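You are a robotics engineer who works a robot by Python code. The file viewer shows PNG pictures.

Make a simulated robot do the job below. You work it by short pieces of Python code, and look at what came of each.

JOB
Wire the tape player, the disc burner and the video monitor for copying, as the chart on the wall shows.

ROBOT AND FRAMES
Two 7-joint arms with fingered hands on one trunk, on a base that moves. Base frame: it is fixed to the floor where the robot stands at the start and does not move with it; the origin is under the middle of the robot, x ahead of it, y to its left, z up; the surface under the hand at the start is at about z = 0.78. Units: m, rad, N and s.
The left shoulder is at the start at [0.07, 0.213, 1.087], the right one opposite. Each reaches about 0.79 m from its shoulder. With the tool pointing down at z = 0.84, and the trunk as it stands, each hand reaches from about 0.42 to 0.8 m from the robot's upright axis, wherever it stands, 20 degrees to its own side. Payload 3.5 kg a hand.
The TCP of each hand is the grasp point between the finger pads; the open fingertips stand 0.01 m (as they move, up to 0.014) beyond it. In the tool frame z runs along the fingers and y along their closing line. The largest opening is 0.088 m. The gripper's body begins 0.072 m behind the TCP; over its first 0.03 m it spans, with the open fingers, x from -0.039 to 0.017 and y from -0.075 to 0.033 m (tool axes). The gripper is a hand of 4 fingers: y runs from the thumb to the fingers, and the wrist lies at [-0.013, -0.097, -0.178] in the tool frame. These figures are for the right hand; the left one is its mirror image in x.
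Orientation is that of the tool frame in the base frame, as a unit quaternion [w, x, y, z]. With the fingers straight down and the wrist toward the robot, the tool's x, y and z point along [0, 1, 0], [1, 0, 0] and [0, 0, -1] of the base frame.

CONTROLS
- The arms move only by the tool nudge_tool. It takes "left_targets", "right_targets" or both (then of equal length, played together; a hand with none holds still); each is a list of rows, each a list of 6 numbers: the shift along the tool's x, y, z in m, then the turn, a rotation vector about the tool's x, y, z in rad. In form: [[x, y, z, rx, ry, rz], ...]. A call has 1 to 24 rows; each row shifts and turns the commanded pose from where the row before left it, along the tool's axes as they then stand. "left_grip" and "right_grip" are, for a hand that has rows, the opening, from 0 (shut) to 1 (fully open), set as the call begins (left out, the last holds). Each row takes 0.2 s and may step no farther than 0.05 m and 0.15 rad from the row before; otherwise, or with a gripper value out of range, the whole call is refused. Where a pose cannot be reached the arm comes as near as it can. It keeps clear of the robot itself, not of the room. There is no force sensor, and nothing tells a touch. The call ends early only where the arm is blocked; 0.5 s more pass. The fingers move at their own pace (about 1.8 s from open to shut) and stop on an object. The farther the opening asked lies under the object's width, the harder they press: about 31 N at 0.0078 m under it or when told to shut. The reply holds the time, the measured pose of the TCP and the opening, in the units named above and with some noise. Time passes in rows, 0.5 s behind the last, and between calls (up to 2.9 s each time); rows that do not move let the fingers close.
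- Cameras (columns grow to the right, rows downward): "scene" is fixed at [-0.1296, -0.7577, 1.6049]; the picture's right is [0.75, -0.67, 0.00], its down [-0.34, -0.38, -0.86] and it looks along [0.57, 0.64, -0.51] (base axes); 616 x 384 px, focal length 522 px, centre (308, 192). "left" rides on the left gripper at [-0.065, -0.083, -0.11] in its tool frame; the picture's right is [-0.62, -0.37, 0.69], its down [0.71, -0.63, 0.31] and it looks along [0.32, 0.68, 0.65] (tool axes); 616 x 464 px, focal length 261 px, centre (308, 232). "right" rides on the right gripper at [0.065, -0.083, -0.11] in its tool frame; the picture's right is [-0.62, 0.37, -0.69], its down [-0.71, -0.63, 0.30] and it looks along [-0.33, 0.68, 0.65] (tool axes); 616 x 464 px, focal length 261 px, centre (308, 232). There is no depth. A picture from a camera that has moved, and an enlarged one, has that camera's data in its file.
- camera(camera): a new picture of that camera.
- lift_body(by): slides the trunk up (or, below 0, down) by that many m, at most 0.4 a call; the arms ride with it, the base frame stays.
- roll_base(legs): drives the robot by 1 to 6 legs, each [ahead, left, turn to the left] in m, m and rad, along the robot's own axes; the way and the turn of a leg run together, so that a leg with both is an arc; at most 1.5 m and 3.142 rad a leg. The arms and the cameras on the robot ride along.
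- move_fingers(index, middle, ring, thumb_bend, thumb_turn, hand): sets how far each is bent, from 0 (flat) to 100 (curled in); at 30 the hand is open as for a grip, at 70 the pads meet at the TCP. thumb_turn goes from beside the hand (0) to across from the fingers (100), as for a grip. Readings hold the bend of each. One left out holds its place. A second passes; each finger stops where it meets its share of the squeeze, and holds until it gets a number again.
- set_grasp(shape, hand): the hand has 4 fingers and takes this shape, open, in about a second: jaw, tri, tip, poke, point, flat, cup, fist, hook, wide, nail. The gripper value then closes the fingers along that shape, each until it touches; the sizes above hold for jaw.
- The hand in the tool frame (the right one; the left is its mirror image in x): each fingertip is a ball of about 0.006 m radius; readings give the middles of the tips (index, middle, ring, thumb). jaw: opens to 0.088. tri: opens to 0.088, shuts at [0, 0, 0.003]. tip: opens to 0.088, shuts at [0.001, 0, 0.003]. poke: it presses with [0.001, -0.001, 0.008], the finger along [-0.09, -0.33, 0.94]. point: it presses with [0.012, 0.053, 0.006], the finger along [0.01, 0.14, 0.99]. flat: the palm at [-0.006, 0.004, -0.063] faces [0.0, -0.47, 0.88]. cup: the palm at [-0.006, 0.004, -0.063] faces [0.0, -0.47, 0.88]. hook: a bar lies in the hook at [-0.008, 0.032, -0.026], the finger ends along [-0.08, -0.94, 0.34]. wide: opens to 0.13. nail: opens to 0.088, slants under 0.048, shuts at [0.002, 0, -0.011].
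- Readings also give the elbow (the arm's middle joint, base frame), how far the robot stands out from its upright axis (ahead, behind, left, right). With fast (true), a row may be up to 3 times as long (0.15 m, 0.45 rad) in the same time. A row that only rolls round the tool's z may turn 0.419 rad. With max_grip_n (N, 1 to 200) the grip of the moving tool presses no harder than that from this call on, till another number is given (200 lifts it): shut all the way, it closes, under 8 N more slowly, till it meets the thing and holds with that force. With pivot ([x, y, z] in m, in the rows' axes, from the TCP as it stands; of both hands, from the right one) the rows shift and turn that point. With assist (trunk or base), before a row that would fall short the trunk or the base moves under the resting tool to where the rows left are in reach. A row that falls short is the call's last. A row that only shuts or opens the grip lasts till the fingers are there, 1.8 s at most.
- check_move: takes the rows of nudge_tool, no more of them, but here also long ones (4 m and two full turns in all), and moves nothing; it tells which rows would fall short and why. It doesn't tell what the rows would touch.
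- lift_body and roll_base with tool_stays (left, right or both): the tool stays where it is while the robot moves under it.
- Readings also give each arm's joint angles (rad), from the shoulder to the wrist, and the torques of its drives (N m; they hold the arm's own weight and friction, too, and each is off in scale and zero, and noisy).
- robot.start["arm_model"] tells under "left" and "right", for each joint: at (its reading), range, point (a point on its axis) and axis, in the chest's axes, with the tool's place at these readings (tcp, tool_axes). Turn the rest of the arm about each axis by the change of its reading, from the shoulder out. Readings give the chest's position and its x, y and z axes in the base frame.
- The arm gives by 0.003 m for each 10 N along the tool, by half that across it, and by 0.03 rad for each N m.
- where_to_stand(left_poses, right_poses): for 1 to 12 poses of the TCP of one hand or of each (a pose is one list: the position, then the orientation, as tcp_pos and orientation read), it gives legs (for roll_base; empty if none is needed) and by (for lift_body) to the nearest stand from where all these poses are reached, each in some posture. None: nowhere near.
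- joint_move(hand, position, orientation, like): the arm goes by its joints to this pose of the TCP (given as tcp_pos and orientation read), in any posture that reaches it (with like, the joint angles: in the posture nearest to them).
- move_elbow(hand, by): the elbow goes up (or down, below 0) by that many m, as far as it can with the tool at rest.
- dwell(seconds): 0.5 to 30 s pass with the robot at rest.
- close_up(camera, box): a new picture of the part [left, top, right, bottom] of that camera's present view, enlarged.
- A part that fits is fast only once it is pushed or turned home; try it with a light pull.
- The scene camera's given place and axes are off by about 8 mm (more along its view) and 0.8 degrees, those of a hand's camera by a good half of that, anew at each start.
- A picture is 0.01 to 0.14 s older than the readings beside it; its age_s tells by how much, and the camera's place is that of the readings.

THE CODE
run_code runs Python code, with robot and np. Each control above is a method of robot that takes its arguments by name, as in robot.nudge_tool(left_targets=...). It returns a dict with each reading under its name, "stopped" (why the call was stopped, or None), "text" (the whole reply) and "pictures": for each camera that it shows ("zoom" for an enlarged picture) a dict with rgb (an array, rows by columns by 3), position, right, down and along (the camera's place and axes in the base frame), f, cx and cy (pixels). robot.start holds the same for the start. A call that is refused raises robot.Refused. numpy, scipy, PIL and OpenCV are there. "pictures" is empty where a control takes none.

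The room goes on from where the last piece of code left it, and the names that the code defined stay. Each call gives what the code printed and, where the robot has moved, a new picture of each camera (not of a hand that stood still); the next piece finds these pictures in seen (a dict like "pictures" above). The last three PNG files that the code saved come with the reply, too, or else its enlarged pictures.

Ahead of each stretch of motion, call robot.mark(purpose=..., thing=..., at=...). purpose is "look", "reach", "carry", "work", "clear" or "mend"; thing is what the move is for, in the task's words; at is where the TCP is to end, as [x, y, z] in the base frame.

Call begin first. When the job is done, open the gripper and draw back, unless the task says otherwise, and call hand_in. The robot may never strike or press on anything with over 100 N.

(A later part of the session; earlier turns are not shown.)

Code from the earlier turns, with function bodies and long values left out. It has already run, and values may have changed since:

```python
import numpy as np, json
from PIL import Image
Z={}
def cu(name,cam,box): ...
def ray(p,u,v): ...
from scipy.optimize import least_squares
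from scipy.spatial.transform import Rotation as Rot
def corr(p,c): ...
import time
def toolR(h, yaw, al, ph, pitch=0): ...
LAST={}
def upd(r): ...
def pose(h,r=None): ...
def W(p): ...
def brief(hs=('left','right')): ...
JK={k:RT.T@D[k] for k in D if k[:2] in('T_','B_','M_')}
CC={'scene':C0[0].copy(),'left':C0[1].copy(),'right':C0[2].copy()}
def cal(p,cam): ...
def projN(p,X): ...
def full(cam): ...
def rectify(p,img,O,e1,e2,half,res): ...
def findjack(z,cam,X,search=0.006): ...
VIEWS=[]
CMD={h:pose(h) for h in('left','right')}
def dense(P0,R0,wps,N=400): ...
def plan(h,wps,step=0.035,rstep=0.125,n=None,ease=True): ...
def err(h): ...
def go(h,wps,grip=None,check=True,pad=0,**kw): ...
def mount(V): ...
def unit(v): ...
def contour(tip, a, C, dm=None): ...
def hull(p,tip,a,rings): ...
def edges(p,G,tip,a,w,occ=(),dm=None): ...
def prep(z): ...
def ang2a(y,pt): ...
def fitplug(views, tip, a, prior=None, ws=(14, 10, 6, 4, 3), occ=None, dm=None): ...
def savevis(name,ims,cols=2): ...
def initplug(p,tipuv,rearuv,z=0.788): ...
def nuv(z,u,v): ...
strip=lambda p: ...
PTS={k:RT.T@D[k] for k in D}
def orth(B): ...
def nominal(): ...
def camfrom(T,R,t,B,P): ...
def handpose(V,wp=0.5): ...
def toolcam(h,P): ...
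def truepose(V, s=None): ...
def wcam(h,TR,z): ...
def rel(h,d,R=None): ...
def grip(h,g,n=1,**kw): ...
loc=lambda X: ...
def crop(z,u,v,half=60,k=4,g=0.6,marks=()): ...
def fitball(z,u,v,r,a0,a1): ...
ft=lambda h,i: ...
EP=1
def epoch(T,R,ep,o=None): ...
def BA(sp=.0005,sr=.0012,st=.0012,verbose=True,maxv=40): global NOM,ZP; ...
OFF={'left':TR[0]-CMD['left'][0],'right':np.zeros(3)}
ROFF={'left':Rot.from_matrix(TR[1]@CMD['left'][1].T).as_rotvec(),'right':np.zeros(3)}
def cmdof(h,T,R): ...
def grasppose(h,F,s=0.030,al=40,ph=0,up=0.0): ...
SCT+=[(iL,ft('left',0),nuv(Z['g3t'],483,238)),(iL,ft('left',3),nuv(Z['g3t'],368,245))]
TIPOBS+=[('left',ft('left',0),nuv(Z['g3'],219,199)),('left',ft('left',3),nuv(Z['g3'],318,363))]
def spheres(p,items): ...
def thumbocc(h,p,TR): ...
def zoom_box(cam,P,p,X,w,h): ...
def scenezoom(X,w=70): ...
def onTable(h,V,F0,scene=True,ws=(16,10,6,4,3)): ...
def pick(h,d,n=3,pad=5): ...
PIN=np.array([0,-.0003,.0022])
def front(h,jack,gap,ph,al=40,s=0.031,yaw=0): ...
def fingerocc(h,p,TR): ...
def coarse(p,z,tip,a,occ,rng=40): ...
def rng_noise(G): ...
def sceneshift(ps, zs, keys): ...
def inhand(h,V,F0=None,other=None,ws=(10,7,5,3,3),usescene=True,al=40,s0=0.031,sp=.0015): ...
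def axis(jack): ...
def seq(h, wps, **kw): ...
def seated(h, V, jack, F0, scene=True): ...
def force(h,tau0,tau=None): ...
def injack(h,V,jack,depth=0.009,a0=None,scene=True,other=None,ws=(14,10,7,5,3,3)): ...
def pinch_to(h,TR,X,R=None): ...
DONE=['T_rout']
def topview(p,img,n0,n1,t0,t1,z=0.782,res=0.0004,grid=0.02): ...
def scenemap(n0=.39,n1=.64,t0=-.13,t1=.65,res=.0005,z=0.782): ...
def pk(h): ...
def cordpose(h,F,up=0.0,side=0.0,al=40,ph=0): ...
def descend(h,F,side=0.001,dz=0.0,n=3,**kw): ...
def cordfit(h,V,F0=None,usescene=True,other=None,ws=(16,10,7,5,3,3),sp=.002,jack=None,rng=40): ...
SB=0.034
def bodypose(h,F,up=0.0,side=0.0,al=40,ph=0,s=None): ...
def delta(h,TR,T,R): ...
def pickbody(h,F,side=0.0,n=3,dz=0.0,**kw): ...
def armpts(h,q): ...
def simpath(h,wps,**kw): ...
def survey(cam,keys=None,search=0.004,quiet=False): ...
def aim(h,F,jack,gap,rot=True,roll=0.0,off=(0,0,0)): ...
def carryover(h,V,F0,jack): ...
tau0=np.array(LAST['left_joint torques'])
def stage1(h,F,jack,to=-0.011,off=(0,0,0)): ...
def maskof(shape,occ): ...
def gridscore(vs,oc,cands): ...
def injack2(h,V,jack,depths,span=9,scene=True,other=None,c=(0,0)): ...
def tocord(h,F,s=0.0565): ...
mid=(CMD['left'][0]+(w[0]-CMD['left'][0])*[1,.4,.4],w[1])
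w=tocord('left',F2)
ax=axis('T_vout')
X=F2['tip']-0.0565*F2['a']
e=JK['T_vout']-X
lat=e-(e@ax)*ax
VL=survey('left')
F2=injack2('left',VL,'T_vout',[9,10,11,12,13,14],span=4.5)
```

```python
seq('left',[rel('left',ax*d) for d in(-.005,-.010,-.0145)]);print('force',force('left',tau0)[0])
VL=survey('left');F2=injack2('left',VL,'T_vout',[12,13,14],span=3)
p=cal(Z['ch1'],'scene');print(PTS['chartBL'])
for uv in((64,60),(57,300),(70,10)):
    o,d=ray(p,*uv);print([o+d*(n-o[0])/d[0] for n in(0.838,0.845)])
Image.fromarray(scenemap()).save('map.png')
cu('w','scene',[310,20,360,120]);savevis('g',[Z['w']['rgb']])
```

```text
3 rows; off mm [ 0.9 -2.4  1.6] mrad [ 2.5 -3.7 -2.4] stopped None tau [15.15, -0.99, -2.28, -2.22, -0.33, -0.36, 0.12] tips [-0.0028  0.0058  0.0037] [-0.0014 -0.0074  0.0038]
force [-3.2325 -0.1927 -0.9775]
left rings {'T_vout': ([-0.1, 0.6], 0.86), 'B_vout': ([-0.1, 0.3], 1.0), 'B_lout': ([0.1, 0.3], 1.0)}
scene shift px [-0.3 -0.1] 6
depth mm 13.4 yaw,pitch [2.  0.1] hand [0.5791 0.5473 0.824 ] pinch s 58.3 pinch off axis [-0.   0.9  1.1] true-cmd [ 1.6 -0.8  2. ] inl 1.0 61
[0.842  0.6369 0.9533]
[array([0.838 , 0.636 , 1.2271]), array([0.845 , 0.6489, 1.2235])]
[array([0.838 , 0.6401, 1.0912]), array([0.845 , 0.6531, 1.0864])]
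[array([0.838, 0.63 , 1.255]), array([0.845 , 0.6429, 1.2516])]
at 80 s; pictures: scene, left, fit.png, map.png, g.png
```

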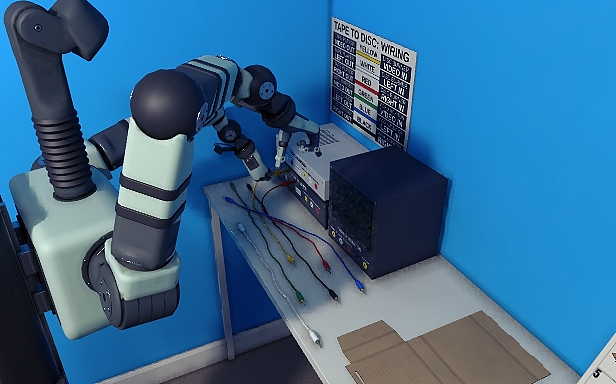

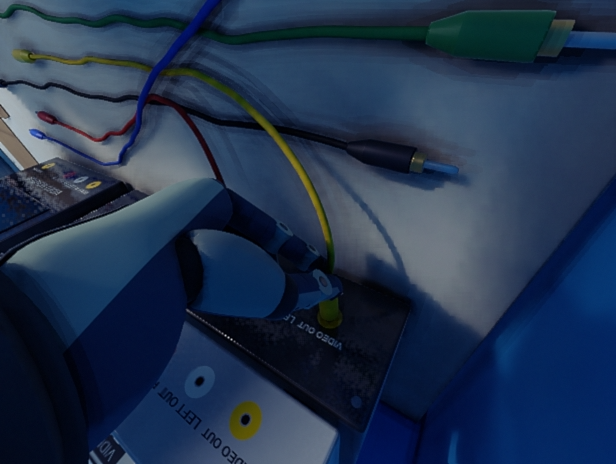

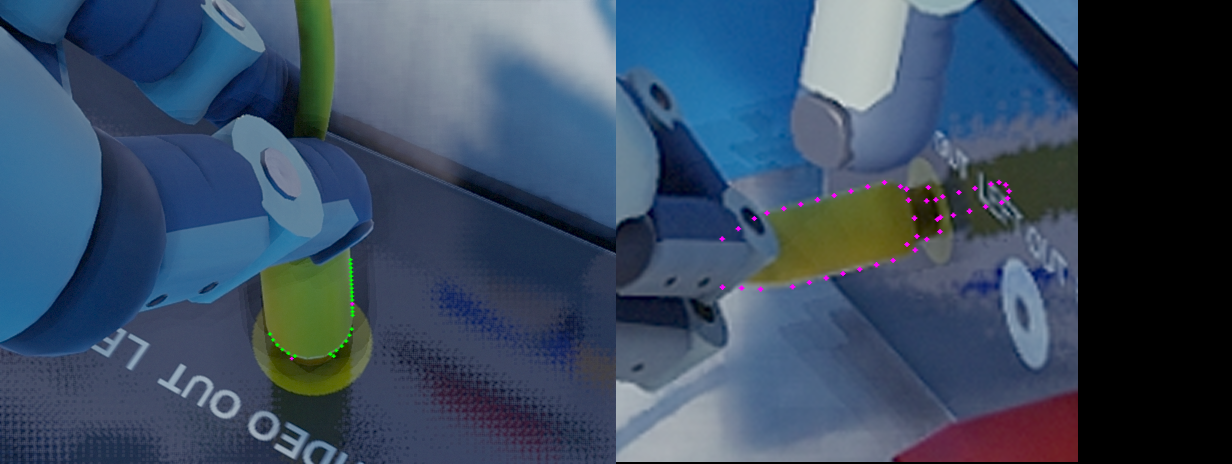

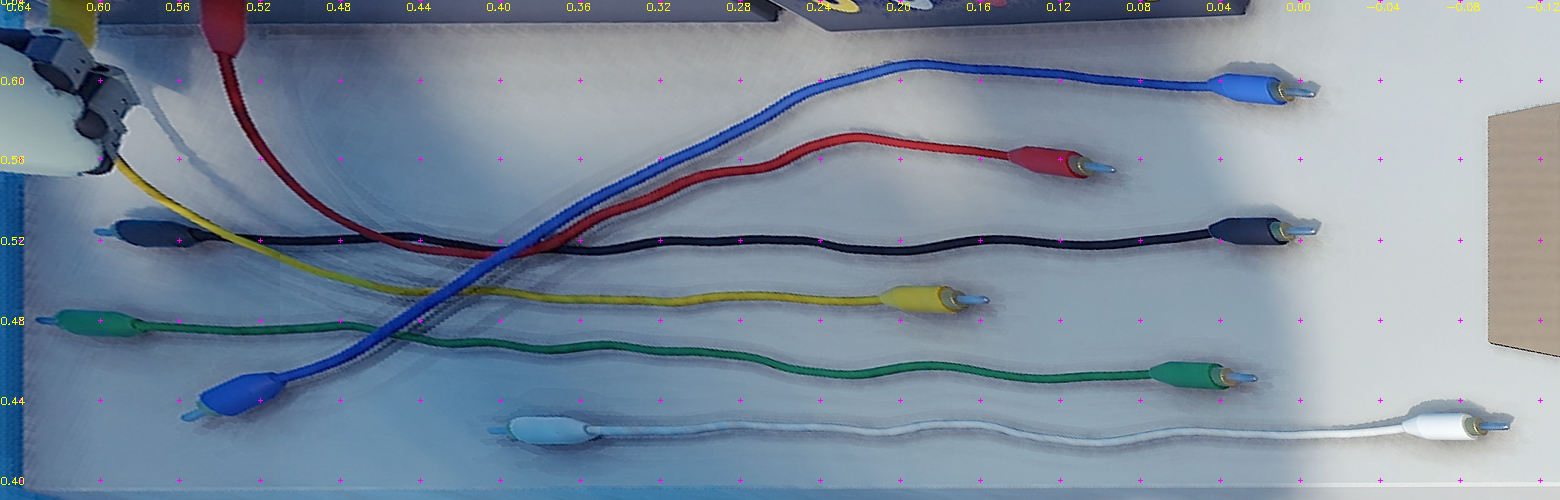

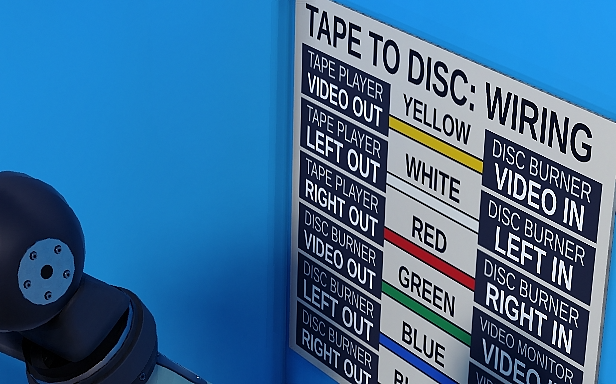

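```python
DONE.append('T_vout')
CMD['right']=pose('right');OFF['right']=np.array([0,0,.001]);ROFF['right']=np.zeros(3)
def plugs_scene(tip,yaw):
    zs=scenezoom(np.array(tip)-.025*ang2a(np.radians(yaw),0),55);ps=cal(zs,'scene');c=[]
    for dn in np.arange(-.006,.0061,.001):
        for dt in np.arange(-.008,.0081,.002):
            for y in(-8,-4,0,4,8):c.append((np.array([tip[0]+dn,tip[1]+dt,.786]),ang2a(np.radians(yaw+y),0)))
    t,a=c[int(gridscore([(ps,zs)],[[]],c).argmax())]
    F=fitplug([(ps,zs)],t,a,ws=(5,3,3),prior=lambda t,a:[a[2]/.002,(t[2]-.7861)/.0001]);print('scene plug',F['tip'],round(np.degrees(np.arctan2(F['a'][1],F['a'][0])),1),round(F['inl'],2));return F
FwL=plugs_scene([.423,.399,.786],90);FwR=plugs_scene([.425,-.106,.786],-90);savevis('fit',FwL['vis']+FwR['vis'])
TL,RL=bodypose('left',FwL,up=0.015,ph=-4);TRt,RRt=bodypose('right',FwR,up=0.02,ph=-4)
wl=[rel('left',[-.003,.001,.016]),cmdof('left',[0.52,0.50,0.85],toolR('left',35,40,20)),cmdof('left',TL+[.012,.02,.02],toolR('left',80,40,0)),cmdof('left',TL,RL)]
wr=[cmdof('right',TRt+[0,.01,.05],RRt),cmdof('right',TRt,RRt)]
a=simpath('left',wl);b=simpath('right',wr)
print({k:np.round(v,3) for k,v in a[-1][0].items()});print({k:np.round(v,3) for k,v in b[-1][0].items()})
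```

```text
scene plug [0.4231 0.3998 0.7861] 90.4 0.99
scene plug [ 0.4253 -0.1071  0.7861] -89.8 0.9
max t {'elb': np.float64(0.394), 'j5': np.float64(0.563), 'wr': np.float64(0.55), 'j7': np.float64(0.541), 'cam': np.float64(0.599), 'tcp': np.float64(0.549)} min cam z 0.839 err 0.0 q end [ 2.13 -0.4   0.25  2.14  0.91  0.51  0.37]
every row is in reach
max t {'elb': np.float64(0.038), 'j5': np.float64(0.081), 'wr': np.float64(0.041), 'j7': np.float64(0.041), 'cam': np.float64(0.114), 'tcp': np.float64(0.058)} min cam z 0.844 err 0.0 q end [ 2.1  -0.4   0.52  2.2   1.24  0.16  0.72]
every row is in reach
{'elb': array([0.29 , 0.211, 1.207]), 'j5': array([0.304, 0.204, 0.984]), 'wr': array([0.318, 0.259, 0.939]), 'j7': array([0.353, 0.287, 0.908]), 'cam': array([0.339, 0.243, 0.839]), 'tcp': array([0.423, 0.364, 0.802])}
{'elb': array([0.319, 0.038, 1.201]), 'j5': array([0.279, 0.078, 0.985]), 'wr': array([0.318, 0.033, 0.944]), 'j7': array([0.354, 0.005, 0.913]), 'cam': array([0.339, 0.049, 0.844]), 'tcp': array([ 0.425, -0.071,  0.807])}
at 80 s; pictures: scene, fit.png
```

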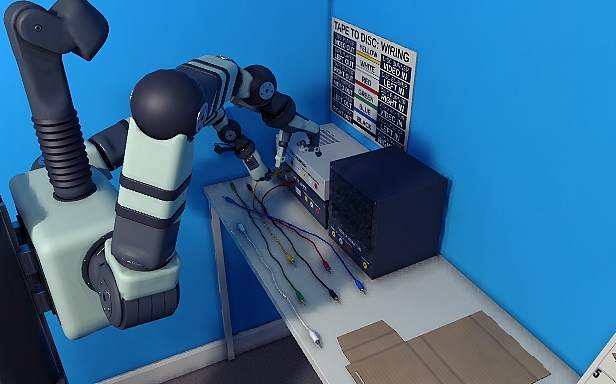

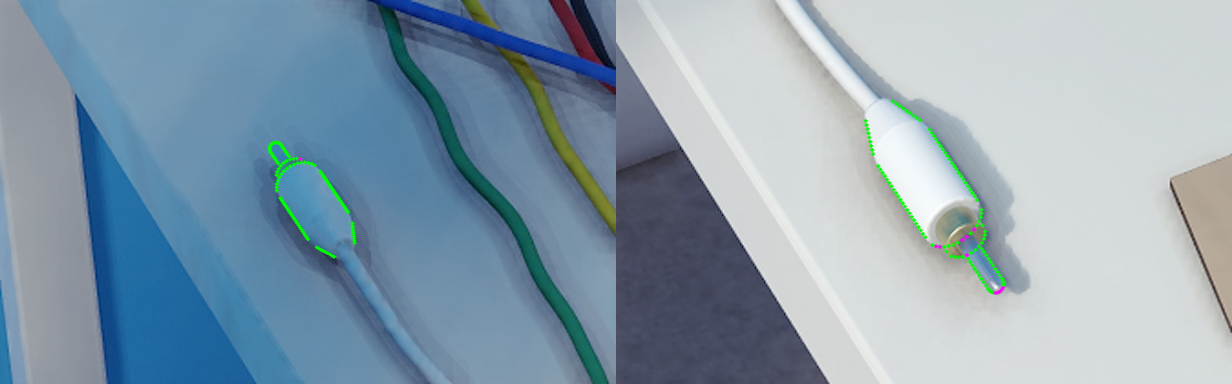

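```python
def go2(wl,wr,gl=None,gr=None,n=None,check=True,dry=False,**kw):
    ex={k:kw.pop(k) for k in('max_grip_n',) if k in kw}
    n=n or max(len(plan('left',wl,**kw)[0]),len(plan('right',wr,**kw)[0]))
    (a,oa),(b,ob)=plan('left',wl,n=n,**kw),plan('right',wr,n=n,**kw)
    c=robot.check_move(left_targets=a,right_targets=b)
    if dry:print(c['text'].split('\n')[:2]);return oa,ob
    if check and 'every row is in reach' not in c['text']:print('NOT MOVED:',c['text']);return None
    if gl is not None:ex['left_grip']=float(gl)
    if gr is not None:ex['right_grip']=float(gr)
    r=upd(robot.nudge_tool(left_targets=a,right_targets=b,**ex));CMD['left']=oa[-1];CMD['right']=ob[-1]
    print(n,'rows; off',[np.round(np.r_[err(h)],1) for h in CMD],'stopped',r['stopped'],[l for l in r['text'].split('\n') if 'short' in l]);return r
ALR=30
TRt,RRt=bodypose('right',FwR,up=0.02,ph=-4,al=ALR)
robot.mark(purpose="clear",thing="yellow plug",at=W(CMD['left'][0]+[-.003,0,.02]))
seq('left',[rel('left',[.002,0,0])]*2,left_grip=0.22,max_grip_n=7)
wl[0]=rel('left',[-.004,-.004,.016])
wr=[cmdof('right',TRt+[0,.01,.06],RRt),cmdof('right',TRt,RRt)]
robot.mark(purpose="reach",thing="white cable's two plugs",at=W(bodypose('left',FwL)[0]))
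go2(wl,wr,gr=0.22,step=0.03);brief()
print({k:np.round(v,3) for k,v in armpts('left',LAST['left_joint angles']).items()});print({k:np.round(v,3) for k,v in armpts('right',LAST['right_joint angles']).items()})
```

```text
2 rows; off mm [-0.9 -0.3  1.9] mrad [ 1.3 -1.9  0.3] stopped None tau [15.29, -0.88, -2.03, -3.44, -0.04, 0.19, 0.06] tips [0.0002 0.0172 0.0036] [-0.0002 -0.0163  0.002 ]
16 rows; off [array([ 0.4, -0.1,  0.3,  0.4, -3.1, -0.2]), array([-0.9, -0.1,  0. ,  0. , -3. ,  4.2])] stopped None []
t 86.0 stopped None base [-0.0045  0.0723] 9.33 out [0.505, 0.265, 0.276, 0.277] chest z 1.0863
left [0.4239 0.3641 0.802 ] gap 0.0202 q [2.075, -0.201, 0.415, 2.138, 1.143, 0.571, 0.302] elb [0.3023 0.2658 1.1985] 
   tips [[-0.0003, 0.0157, 0.0032], [0.0074, -0.0028, -0.0408], [0.0209, -0.0058, -0.0461], [0.0004, -0.0172, 0.0024]] [60.0, 93.0, 95.0, 61.0, 100.0]
right [ 0.4245 -0.0719  0.8072] gap 0.0181 q [2.14, -0.255, 0.55, 2.321, 1.218, 0.328, 0.792] elb [ 0.333  -0.0006  1.22  ] 
   tips [[-0.0004, 0.0152, 0.0037], [-0.0074, -0.0033, -0.0383], [-0.0218, -0.0061, -0.0457], [-0.0001, -0.0153, 0.0033]] [61.0, 93.0, 95.0, 63.0, 100.0]
{'elb': array([0.302, 0.265, 1.202]), 'j5': array([0.306, 0.204, 0.987]), 'wr': array([0.316, 0.258, 0.94 ]), 'j7': array([0.351, 0.287, 0.909]), 'cam': array([0.337, 0.242, 0.84 ]), 'tcp': array([0.422, 0.363, 0.803])}
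{'elb': array([ 0.333, -0.   ,  1.217]), 'j5': array([0.281, 0.051, 1.006]), 'wr': array([0.313, 0.005, 0.961]), 'j7': array([ 0.349, -0.017,  0.925]), 'cam': array([0.334, 0.039, 0.864]), 'tcp': array([ 0.423, -0.072,  0.808])}
at 86 s; pictures: scene, right, left
```

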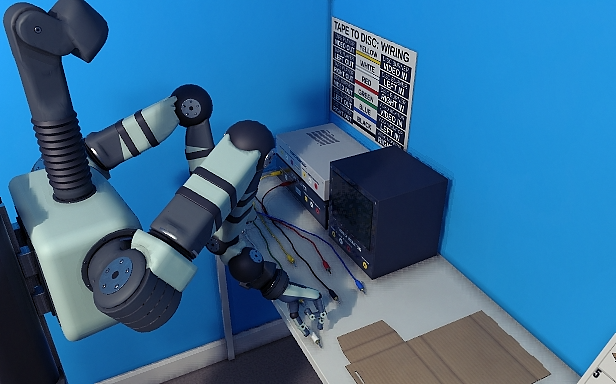

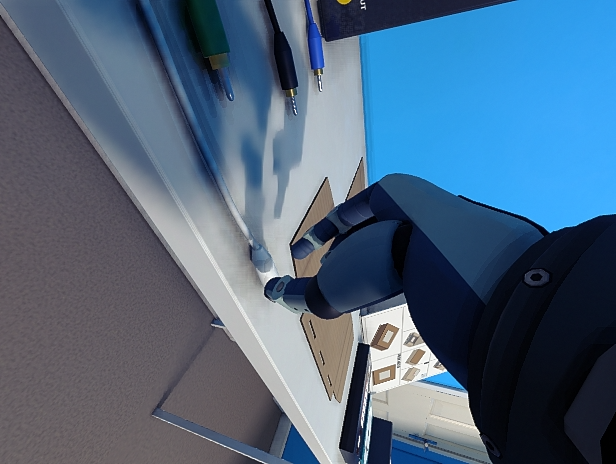

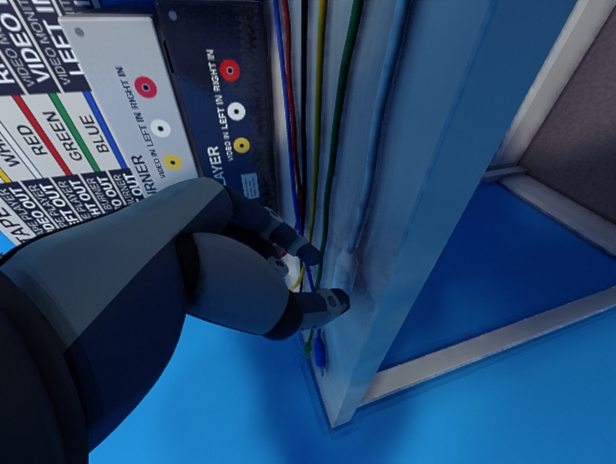

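```python
VL=survey('left');VR=dict(cam='right',P=strip(full('right')),ob={},t=LAST['clock'],pose=pose('right'),ep=EP)
cu('ra','right',[200,20,350,133]);cu('rb','right',[232,222,335,299+8]);Z['rs']=scenezoom(pose('right')[0]+[0,0,-.008],55)
savevis('g',[(255*(Z[k]['rgb']/255.)**.7).astype('u1') for k in('ra','rb','rs')],3)
TR=handpose(VR);print([projN(wcam('right',TR,Z['ra']),PTS[k]) for k in('greenR','blackR','blueR')])
print([(projN(wcam('right',TR,Z['rb']),TR[0]+TR[1]@ft('right',i)),projN(cal(Z['rs'],'scene'),TR[0]+TR[1]@ft('right',i))) for i in(0,3)])
```

```text
left rings {'B_vin': ([0.8, -0.1], 1.0), 'B_lin': ([0.7, -0.0], 1.0), 'B_rin': ([0.6, -0.0], 1.0), 'T_vin': ([0.7, -0.3], 1.0), 'T_lin': ([0.6, -0.2], 1.0), 'T_rin': ([0.5, -0.3], 0.98)}
[array([130.1383, 332.7728]), array([391.3655, 392.5037]), array([494.8599, 264.4744])]
[(array([391.4114, 168.4852]), array([390.9687, 156.4963])), (array([274.0753, 367.7872]), array([244.3892, 217.8834]))]
at 86 s; pictures: g.png
```

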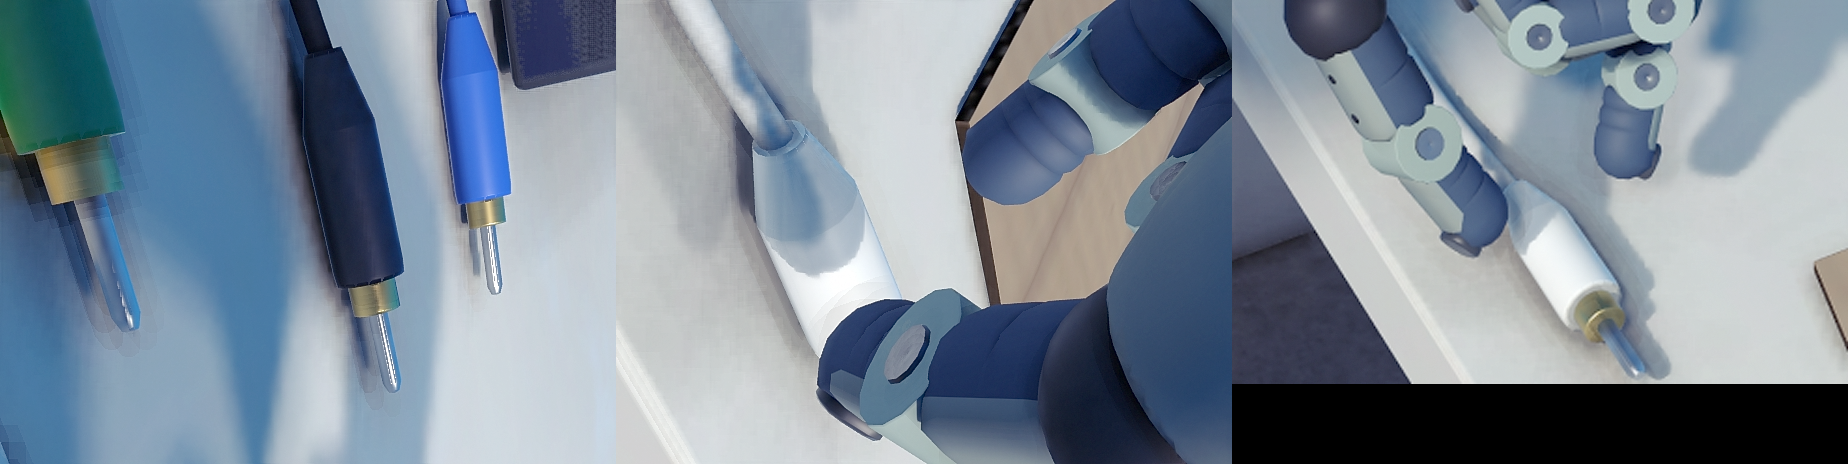

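```python
VR['ob']={'greenR':(nuv(Z['ra'],134,330),None),'blackR':(nuv(Z['ra'],395,390),None)}
VIEWS+=[VL,VR];iR2=len(VIEWS)-1
TIPOBS+=[('right',ft('right',0),nuv(Z['rb'],401,152)),('right',ft('right',3),nuv(Z['rb'],268,364))]
SCT+=[(iR2,ft('right',0),nuv(Z['rs'],392,153)),(iR2,ft('right',3),nuv(Z['rs'],244,216))]
keep={i for i,_,_ in SCT}
for i,V in enumerate(VIEWS):
    if i not in keep and V['cam']=='left' and 31.5<V['t']<70:V['ob']={}
    if i not in keep and V['cam']=='right' and V['t']>20 and V['t']<80:V['ob']={}
t0=time.time();s=BA(verbose=1);print(time.time()-t0,{k:JK[k] for k in('T_lout','B_lin','M_lin')})
ZP=0.7861
def truepose(V):
    h=V['cam'];T,R=epoch(*handpose(V),V.get('ep',EP));ks=[k for k in V['ob'] if k in PTS or k in JK]
    if not ks:return T,R
    def mk(e):return T+e[:3],Rot.from_rotvec(e[3:]).as_matrix()@R
    def f(e):
        p=corr(camfrom(*mk(e),*NOM[h],{}),CC[h]);r=[e[:3]/.0005,e[3:]/.0012]
        for k in ks:
            d=(JK[k] if k in JK else PTS[k])-p['position'];z=d@p['along'];r.append((np.array([d@p['right'],d@p['down']])/z-V['ob'][k][0])*1400/(.4 if k in JK else 4))
        return np.concatenate(r)
    return mk(least_squares(f,np.zeros(6),x_scale=.001,loss='soft_l1').x)
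FL=onTable('left',VL,FwL,scene=False);v=FL['vis'];FR=onTable('right',VR,FwR);savevis('fit',v+FR['vis'],3)
```

```text
cost 50.1 543 plug z 0.7866615982836417 0.0006141791718061135 epochs {0: array([0.0013, 0.0005, 0.0003]), 1: array([0., 0., 0.])}
scene [  7.   -8.8  -9.7  -8.5 -13.1   1. ] +- [1.9 2.1 2.3 1.4 1.3 2. ]
left [ -0.3   1.7   4.6 -12.   -2.7   7.6] +- [0.3 0.3 0.4 1.1 0.7 0.9]
right [ 4.9  5.9 -5.7 -5.5 -9.1 -3.7] +- [0.5 0.5 0.6 1.5 1.4 1.1]
view err rms [0.38 0.36 0.3  0.44 0.35 0.3 ]
6.162698984146118 {'T_lout': array([0.6253, 0.5148, 0.8199]), 'B_lin': array([0.626 , 0.35  , 0.8938]), 'M_lin': array([0.6239, 0.1669, 0.8081])}
plug [0.423  0.3983 0.7862] yaw 90.2 inl 1.0 pinch->plug mm [ -0.5   1.4 -13.5] true-cmd [ 0.2  0.1 -0. ]
plug [ 0.4253 -0.1068  0.7856] yaw -90.1 inl 0.84 pinch->plug mm [  1.6  -3.1 -18.8] true-cmd [-1.5  0.4 -0.6]
at 86 s; pictures: fit.png
```

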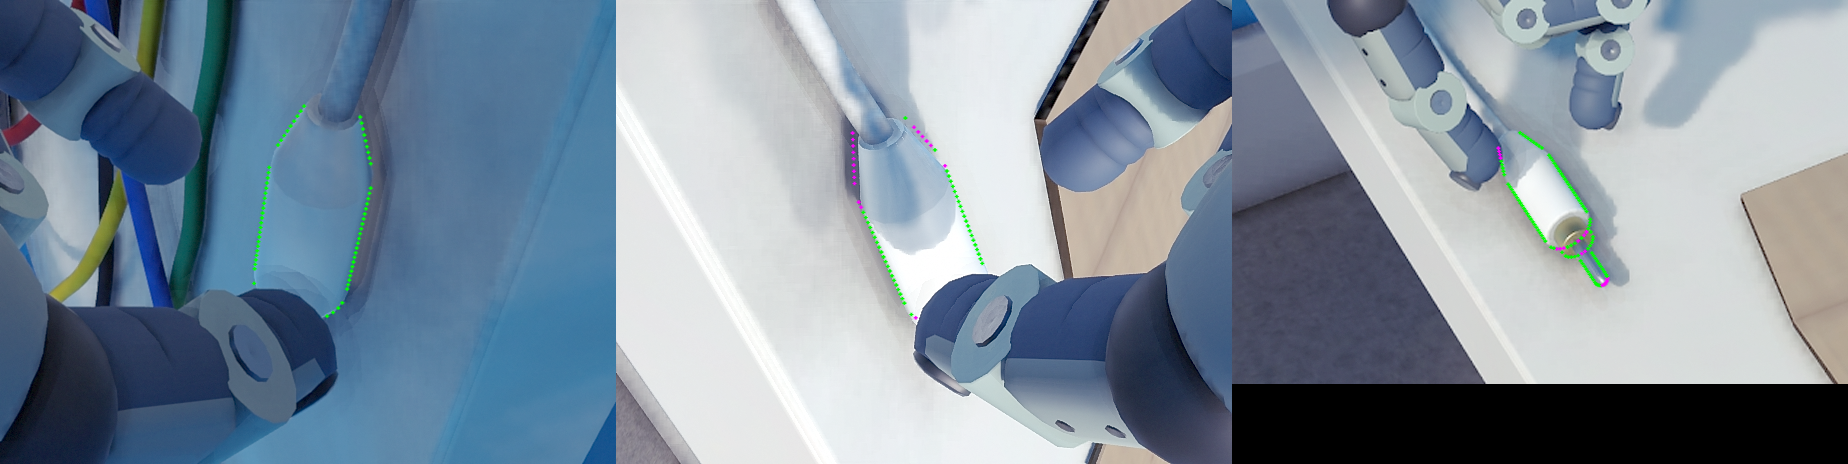

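```python
a=bodypose('left',FL,ph=-4,up=-.0012);b=bodypose('right',FR,ph=-4,al=ALR,up=-.0008)
go2([delta('left',FL['TR'],*a)],[delta('right',FR['TR'],*b)],n=3)
for h in CMD:print(h,pose(h)[0],ft(h,0),ft(h,3),LAST[h+'_joint torques'])
upd(robot.nudge_tool(left_targets=[[0.]*6]*5,right_targets=[[0.]*6]*5,left_grip=0.,right_grip=0.,max_grip_n=7))
for h in CMD:print(h,pose(h)[0],LAST[h+'_finger_gap'],ft(h,0),ft(h,3),LAST[h+'_joint torques'])
cu('a','left',[265,215,385,305]);cu('b','right',[231,215,351,305]);Z['c']=scenezoom(pose('right')[0],50);savevis('g',[(255*(Z[k]['rgb']/255.)**.65).astype('u1') for k in'abc'],3)
```

```text
3 rows; off [array([-1.2,  0.4,  2. ,  2.3, -1.1, -0.8]), array([-2.7,  1.7,  3.2, -1.6, -3.6,  3.9])] stopped None []
left [0.4218 0.363  0.789 ] [-0.0003  0.0157  0.0032] [ 0.0021 -0.016   0.0017] [10.5, 1.73, 0.37, -0.61, 0.16, -0.19, 0.08]
right [ 0.4242 -0.0702  0.7912] [-0.0004  0.0152  0.0037] [-0.0017 -0.0161  0.0024] [8.95, 1.93, 1.1, 0.68, 0.25, -0.2, 0.07]
left [0.4226 0.3631 0.79  ] 0.0075 [-0.0013  0.0092  0.0032] [ 0.0015 -0.0104  0.0025] [10.17, 0.93, 0.64, -0.09, 0.12, -0.06, 0.1]
right [ 0.4246 -0.0719  0.7901] 0.007 [0.0007 0.0087 0.0024] [-0.0033 -0.011   0.0032] [9.48, 1.87, 1.53, 0.37, 0.52, 0.23, 0.17]
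at 89 s; pictures: scene, right, left, g.png
```

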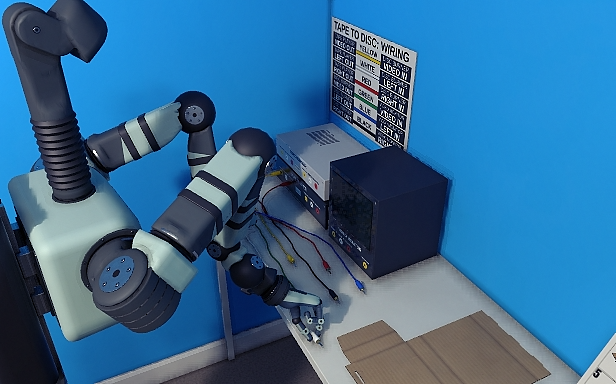

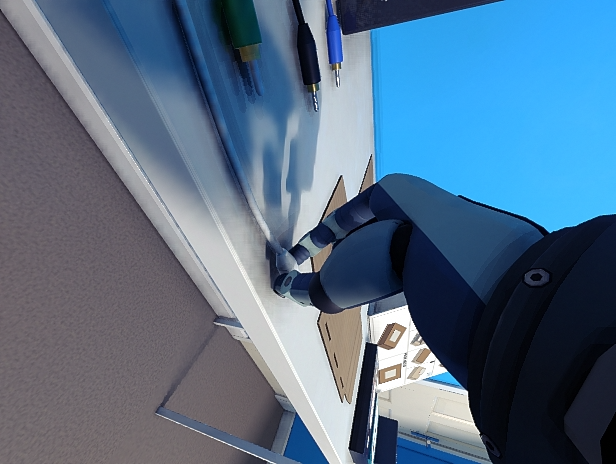

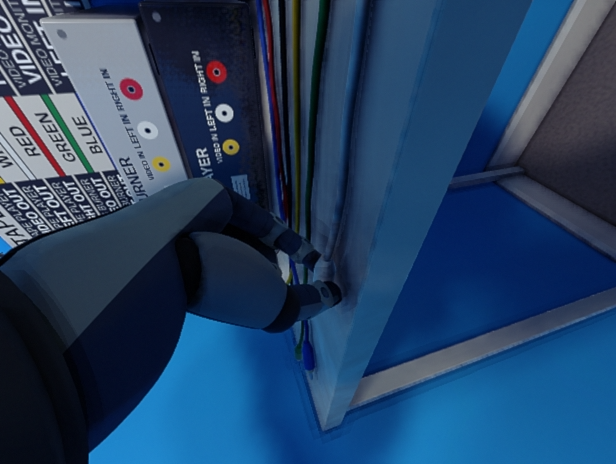

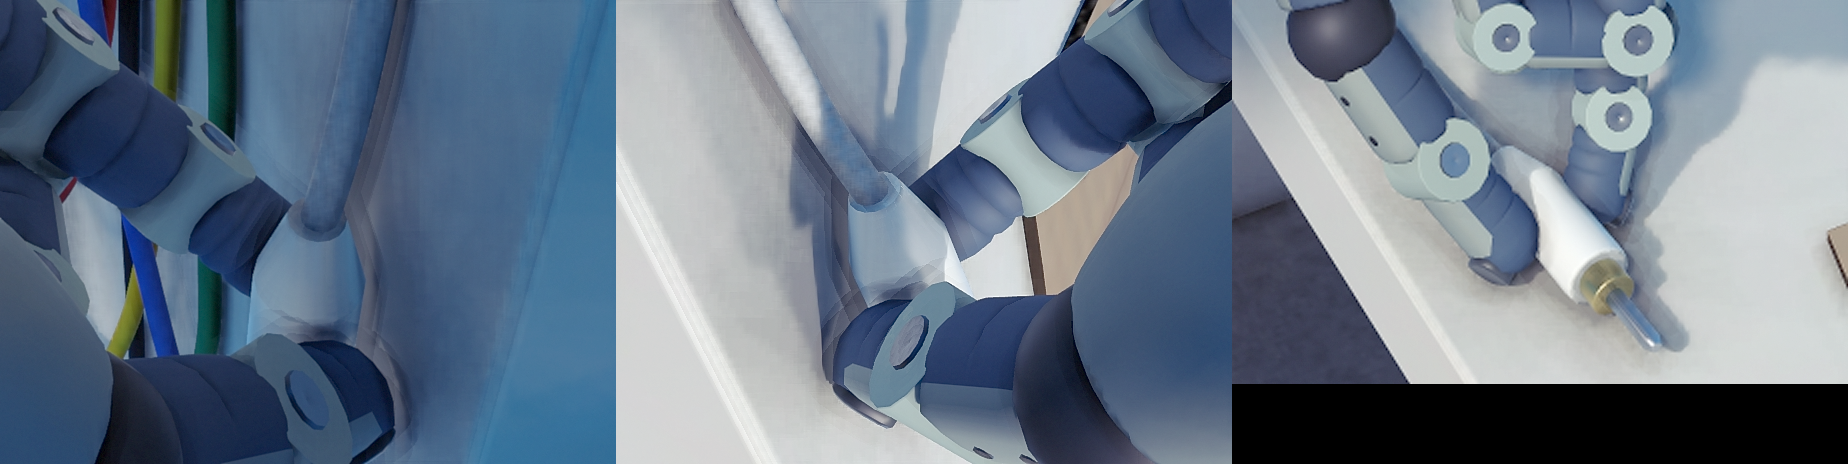

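```python
robot.mark(purpose="mend",thing="white cable's two plugs",at=W(pose('left')[0]))
def rolled(h,F,al,ph0,ph1,dz):
    T0,R0=bodypose(h,F,ph=ph0,al=al);T1,R1=bodypose(h,F,ph=ph1,al=al)
    return CMD[h][0]+T1-T0+[0,0,dz],R1@R0.T@CMD[h][1]
go2([rolled('left',FL,40,-4,6,.0008)],[rolled('right',FR,ALR,-4,6,.001)],gl=0.18,gr=0.18,n=3)
for h in CMD:print(h,pose(h)[0],ft(h,0),ft(h,3),LAST[h+'_joint torques'])
upd(robot.nudge_tool(left_targets=[[0.]*6]*4,right_targets=[[0.]*6]*4,left_grip=0.,right_grip=0.,max_grip_n=7))
for h in CMD:
    T,R=pose(h);print(h,T,LAST[h+'_finger_gap'],ft(h,0),ft(h,3),'heights',(T+R@ft(h,0))[2],(T+R@ft(h,3))[2],LAST[h+'_joint torques'])
cu('a','left',[265,215,385,305]);cu('b','right',[231,215,351,305]);Z['c']=scenezoom(pose('right')[0],50);savevis('g',[(255*(Z[k]['rgb']/255.)**.65).astype('u1') for k in'abc'],3)
```

```text
3 rows; off [array([ -0.6,   1.2,   3.1,   2.7, -10.5,   4. ]), array([-3. , -0.8,  2.3,  3. , -2.2,  2.2])] stopped None []
left [0.4227 0.3638 0.7909] [-0.0003  0.0113  0.0019] [ 0.0014 -0.0157  0.0028] [10.36, 1.4, 1.23, -1.1, -0.11, 0.23, 0.14]
right [ 0.4243 -0.0727  0.7913] [0.0012 0.0116 0.0016] [-0.0034 -0.0155  0.0023] [9.91, 0.44, 2.16, -0.63, 0.48, 0.24, 0.2]
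left [0.4234 0.3643 0.791 ] 0.0108 [-0.001   0.0102  0.0033] [ 0.0002 -0.009   0.0023] heights 0.7868674359726169 0.7902393979179405 [9.93, 0.99, 1.42, -0.55, -0.22, -0.14, 0.15]
right [ 0.427  -0.0724  0.7911] 0.0091 [0.0009 0.0103 0.0029] [-0.001  -0.0089  0.0028] heights 0.7870974650348777 0.7900941084431186 [9.75, 1.33, 2.02, 0.17, 0.2, -0.02, 0.1]
at 92 s; pictures: scene, right, left, g.png
```

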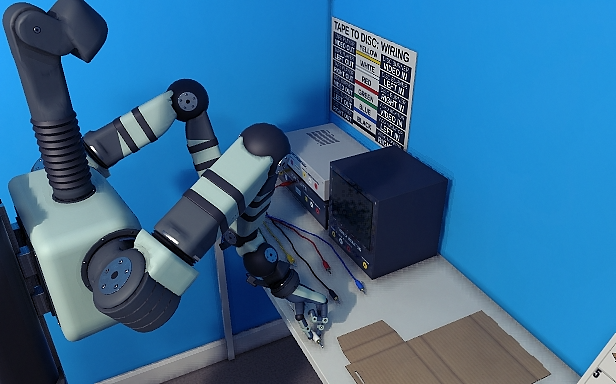

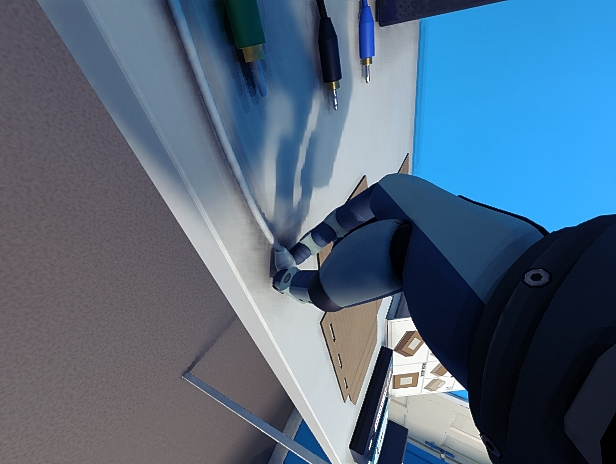

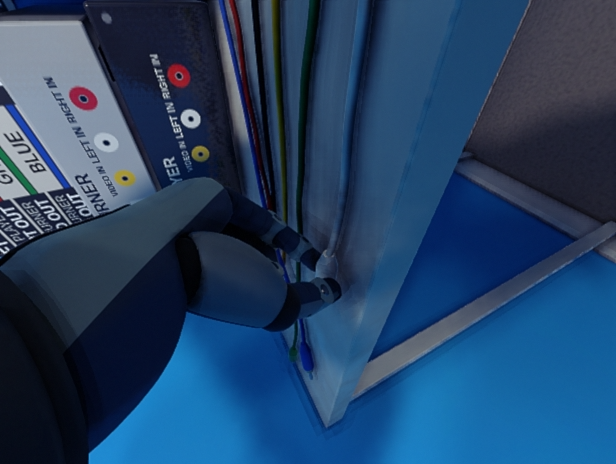

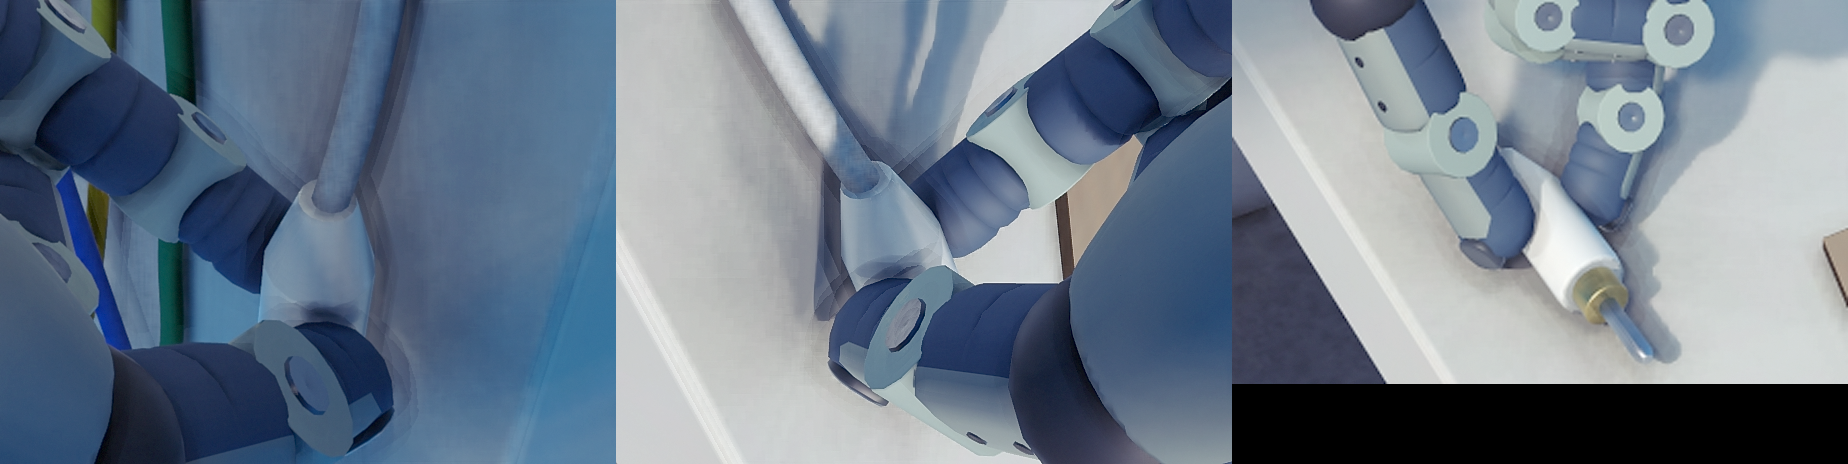

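```python
OFF['left']=np.array([0.0003,0,.0013]);OFF['right']=np.array([-.001,0,.0005]);ROFF['right']=np.array([0,-.002,.003])
T,R=front('left','T_lout',0.014,18,s=SB)
wl=[rel('left',[0,0,.018]),cmdof('left',[0.45,0.40,0.835],toolR('left',70,40,6)),cmdof('left',[0.515,0.48,0.848],toolR('left',28,40,14)),cmdof('left',[0.563,0.512,0.836],toolR('left',4,40,18)),cmdof('left',T,R)]
wr=[rel('right',[0,.006,.018]),cmdof('right',[0.435,0.03,0.83],toolR('right',-74,ALR,3)),cmdof('right',[0.455,0.15,0.838],toolR('right',-54,ALR,0)),cmdof('right',[0.47,0.225,0.84],toolR('right',-40,ALR,0))]
oa,ob=go2(wl,wr,dry=True,step=0.028,n=19)
rear=lambda h,pr,al:pr[0]+pr[1]@(PIN-0.017*np.array([(1 if h=='left' else -1)*np.cos(np.radians(al)),0,np.sin(np.radians(al))]))
print(np.round([np.linalg.norm(rear('left',a,40)-rear('right',b,ALR)) for a,b in zip([CMD['left']]+oa,[CMD['right']]+ob)],3))
A=simpath('left',wl,step=.028,n=19);B=simpath('right',wr,step=.028,n=19)
print(np.round([min(np.linalg.norm(a[0][k]-b[0][j]) for k in a[0] for j in b[0]) for a,b in zip(A,B)],3));print({k:np.round(v,3) for k,v in B[-1][0].items()})
```

```text
['every row is in reach', 'left fingertips at the last pose, as now bent (base frame): [[0.688, 0.339, 0.816], [0.663, 0.344, 0.86], [0.669, 0.341, 0.874], [0.693, 0.355, 0.823]]']
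[0.403 0.401 0.392 0.386 0.382 0.378 0.372 0.366 0.361 0.356 0.351 0.346 0.34  0.334 0.328 0.323 0.317 0.31  0.302 0.298]
max t {'elb': np.float64(0.484), 'j5': np.float64(0.568), 'wr': np.float64(0.562), 'j7': np.float64(0.541), 'cam': np.float64(0.58), 'tcp': np.float64(0.514)} min cam z 0.852 err 0.0 q end [ 1.94  0.56  0.08  1.09 -0.49 -0.57 -2.29]
every row is in reach
max t {'elb': np.float64(0.042), 'j5': np.float64(0.199), 'wr': np.float64(0.201), 'j7': np.float64(0.212), 'cam': np.float64(0.233), 'tcp': np.float64(0.225)} min cam z 0.871 err 0.0 q end [ 2.18 -0.4   0.83  1.69  0.85  0.29 -0.36]
right hand would fall short: row 12, 13, 14, 15, 16, 17, 18, 19 (row 12: the arm would meet the robot's body; short by 0.016 m and 0.052 rad; the last pose is in reach with the trunk moved by -0.35 m; with assist the robot looks for a place from which the rows are in reach)
[0.167 0.171 0.185 0.206 0.226 0.233 0.242 0.253 0.264 0.276 0.287 0.299 0.311 0.323 0.335 0.331 0.322 0.312 0.306]
{'elb': array([0.302, 0.042, 1.221]), 'j5': array([0.311, 0.199, 1.062]), 'wr': array([0.349, 0.201, 1.   ]), 'j7': array([0.387, 0.212, 0.962]), 'cam': array([0.333, 0.233, 0.903]), 'tcp': array([0.471, 0.225, 0.839])}
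at 92 s; pictures: scene
```

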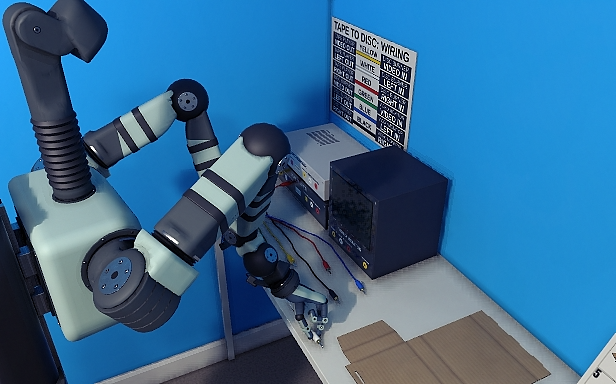

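```python
robot.mark(purpose="carry",thing="white cable to the tape player's LEFT OUT",at=W(T))
go2(wl,wr,step=0.028,n=19);brief();print({k:np.round(v,3) for k,v in armpts('left',LAST['left_joint angles']).items()})
VL=survey('left');VR=survey('right');tau0=np.array(LAST['left_joint torques'])
F=inhand('left',VL,s0=SB,other=VR);print((JK['T_lout']-F['tip'])*1000)
```

```text
19 rows; off [array([-1.9, -0.2,  0.5, -2.5, -8.3,  1.6]), array([-2.3, -0.7, -0.3,  1.2, -3.5,  0.9])] stopped None []
t 96.9 stopped None base [-0.0045  0.0723] 9.33 out [0.661, 0.265, 0.481, 0.276] chest z 1.0874
left [0.5738 0.5138 0.8206] gap 0.0095 q [1.963, 0.553, 0.051, 1.124, -0.506, -0.541, -2.281] elb [0.2467 0.4839 1.1566] 
   tips [[-0.001, 0.0102, 0.0033], [0.0065, -0.0038, -0.0468], [0.0211, -0.0056, -0.0523], [-0.0004, -0.0097, 0.0021]] [67.0, 98.0, 99.0, 67.0, 100.0]
right [0.4687 0.2243 0.8392] gap 0.0103 q [2.016, -0.272, 1.011, 1.679, 1.063, 0.428, -0.482] elb [0.3361 0.0169 1.1899] 
   tips [[0.0009, 0.0103, 0.0029], [-0.0069, -0.0034, -0.046], [-0.0207, -0.0049, -0.0515], [-0.0009, -0.0102, 0.0023]] [67.0, 98.0, 99.0, 66.0, 100.0]
{'elb': array([0.245, 0.484, 1.156]), 'j5': array([0.405, 0.568, 1.024]), 'wr': array([0.468, 0.56 , 0.99 ]), 'j7': array([0.497, 0.539, 0.948]), 'cam': array([0.453, 0.578, 0.889]), 'tcp': array([0.574, 0.512, 0.824])}
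left rings {'T_lout': ([0.3, -0.9], 0.82), 'B_lout': ([0.3, -1.0], 1.0), 'B_rout': ([0.3, -1.1], 0.8)}
right rings {'B_vin': ([0.6, -0.1], 1.0), 'B_lin': ([0.5, -0.0], 0.88), 'T_vin': ([0.3, -0.2], 0.99), 'T_lin': ([0.3, -0.1], 1.0), 'T_lout': ([0.5, -0.5], 0.82), 'B_vout': ([0.7, -0.5], 1.0), 'M_lin': ([-0.2, 0.1], 1.0), 'M_rin': ([-0.5, 0.2], 1.0), 'M_vout': ([-0.5, 0.3], 0.97), 'B_lout': ([0.7, -0.4], 1.0), 'B_rout': ([0.6, -0.4], 1.0)}
scene shift px [ 0.1 -0.3] 7
tip [0.6097 0.5152 0.816 ] yaw,pitch [-0.7  2.8] in tool [0.0235 0.0005 0.0265] [ 0.796  -0.0001  0.6053] s 0.0336 off axis [-0.2 -1.1  4.1] inl 0.9 61
[15.5948 -0.3741  3.8881]
at 97 s; pictures: scene, right, left, fit.png
```

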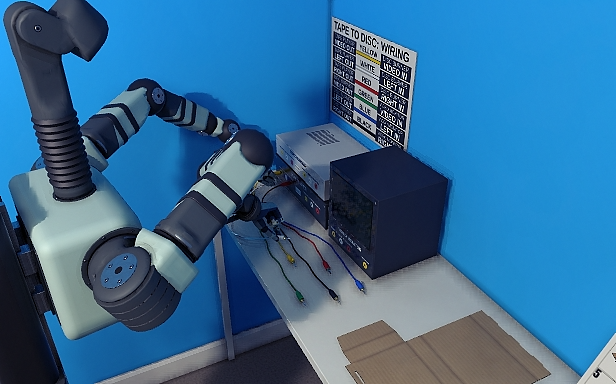

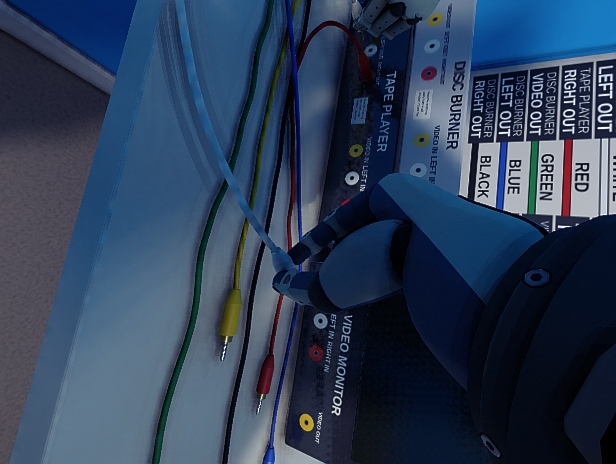

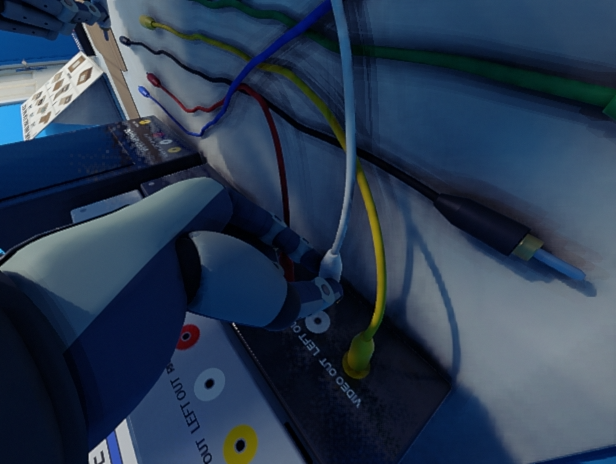

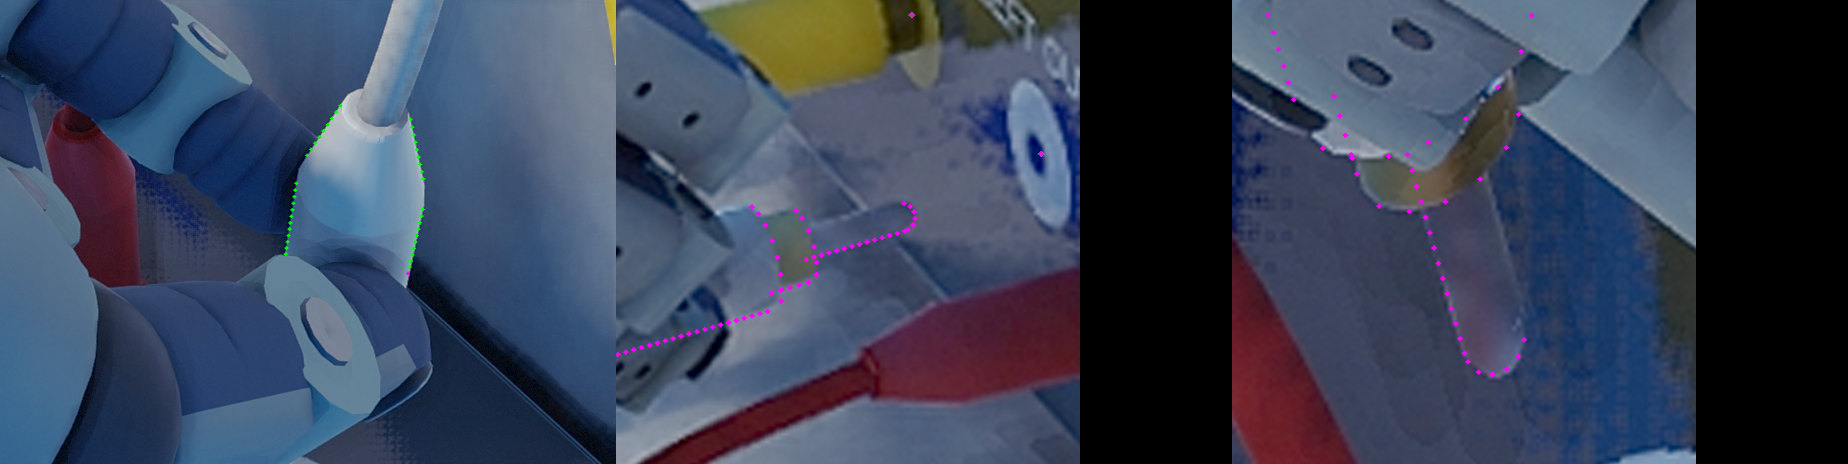

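```python
VIEWS+=[VR]
robot.mark(purpose="work",thing="white plug into the tape player's LEFT OUT",at=W(JK['T_lout']+[-.03,0,.005]))
go('left',[aim('left',F,'T_lout',0.002)],n=3);F0=F
VL=survey('left');VR=survey('right',quiet=True);Fc=carryover('left',VL,F0,'T_lout');F=inhand('left',VL,F0,s0=SB,other=VR,sp=.003);print((JK['T_lout']-F['tip'])*1000);tau0=np.array(LAST['left_joint torques'])
```

```text
3 rows; off mm [ 0.3 -0.2  1.2] mrad [-4.4 -5.7  3.9] stopped None | []
left rings {'B_rin': ([-2.1, -0.3], 1.0), 'T_rin': ([-2.1, -0.3], 1.0), 'B_vout': ([-1.7, -0.4], 1.0), 'B_lout': ([-1.7, -0.4], 1.0)}
carried over: jack-tip [ 1.07 -0.11  0.24]
scene shift px [ 0.  -0.2] 8
tip [0.6248 0.5131 0.8205] yaw,pitch [-2.7  0.8] in tool [0.0247 0.002  0.0257] [0.8141 0.0427 0.5792] s 0.0335 off axis [-0.1 -1.5  4. ] inl 0.92 63
[ 0.5572  1.7199 -0.572 ]
at 98 s; pictures: scene, left, fit.png
```

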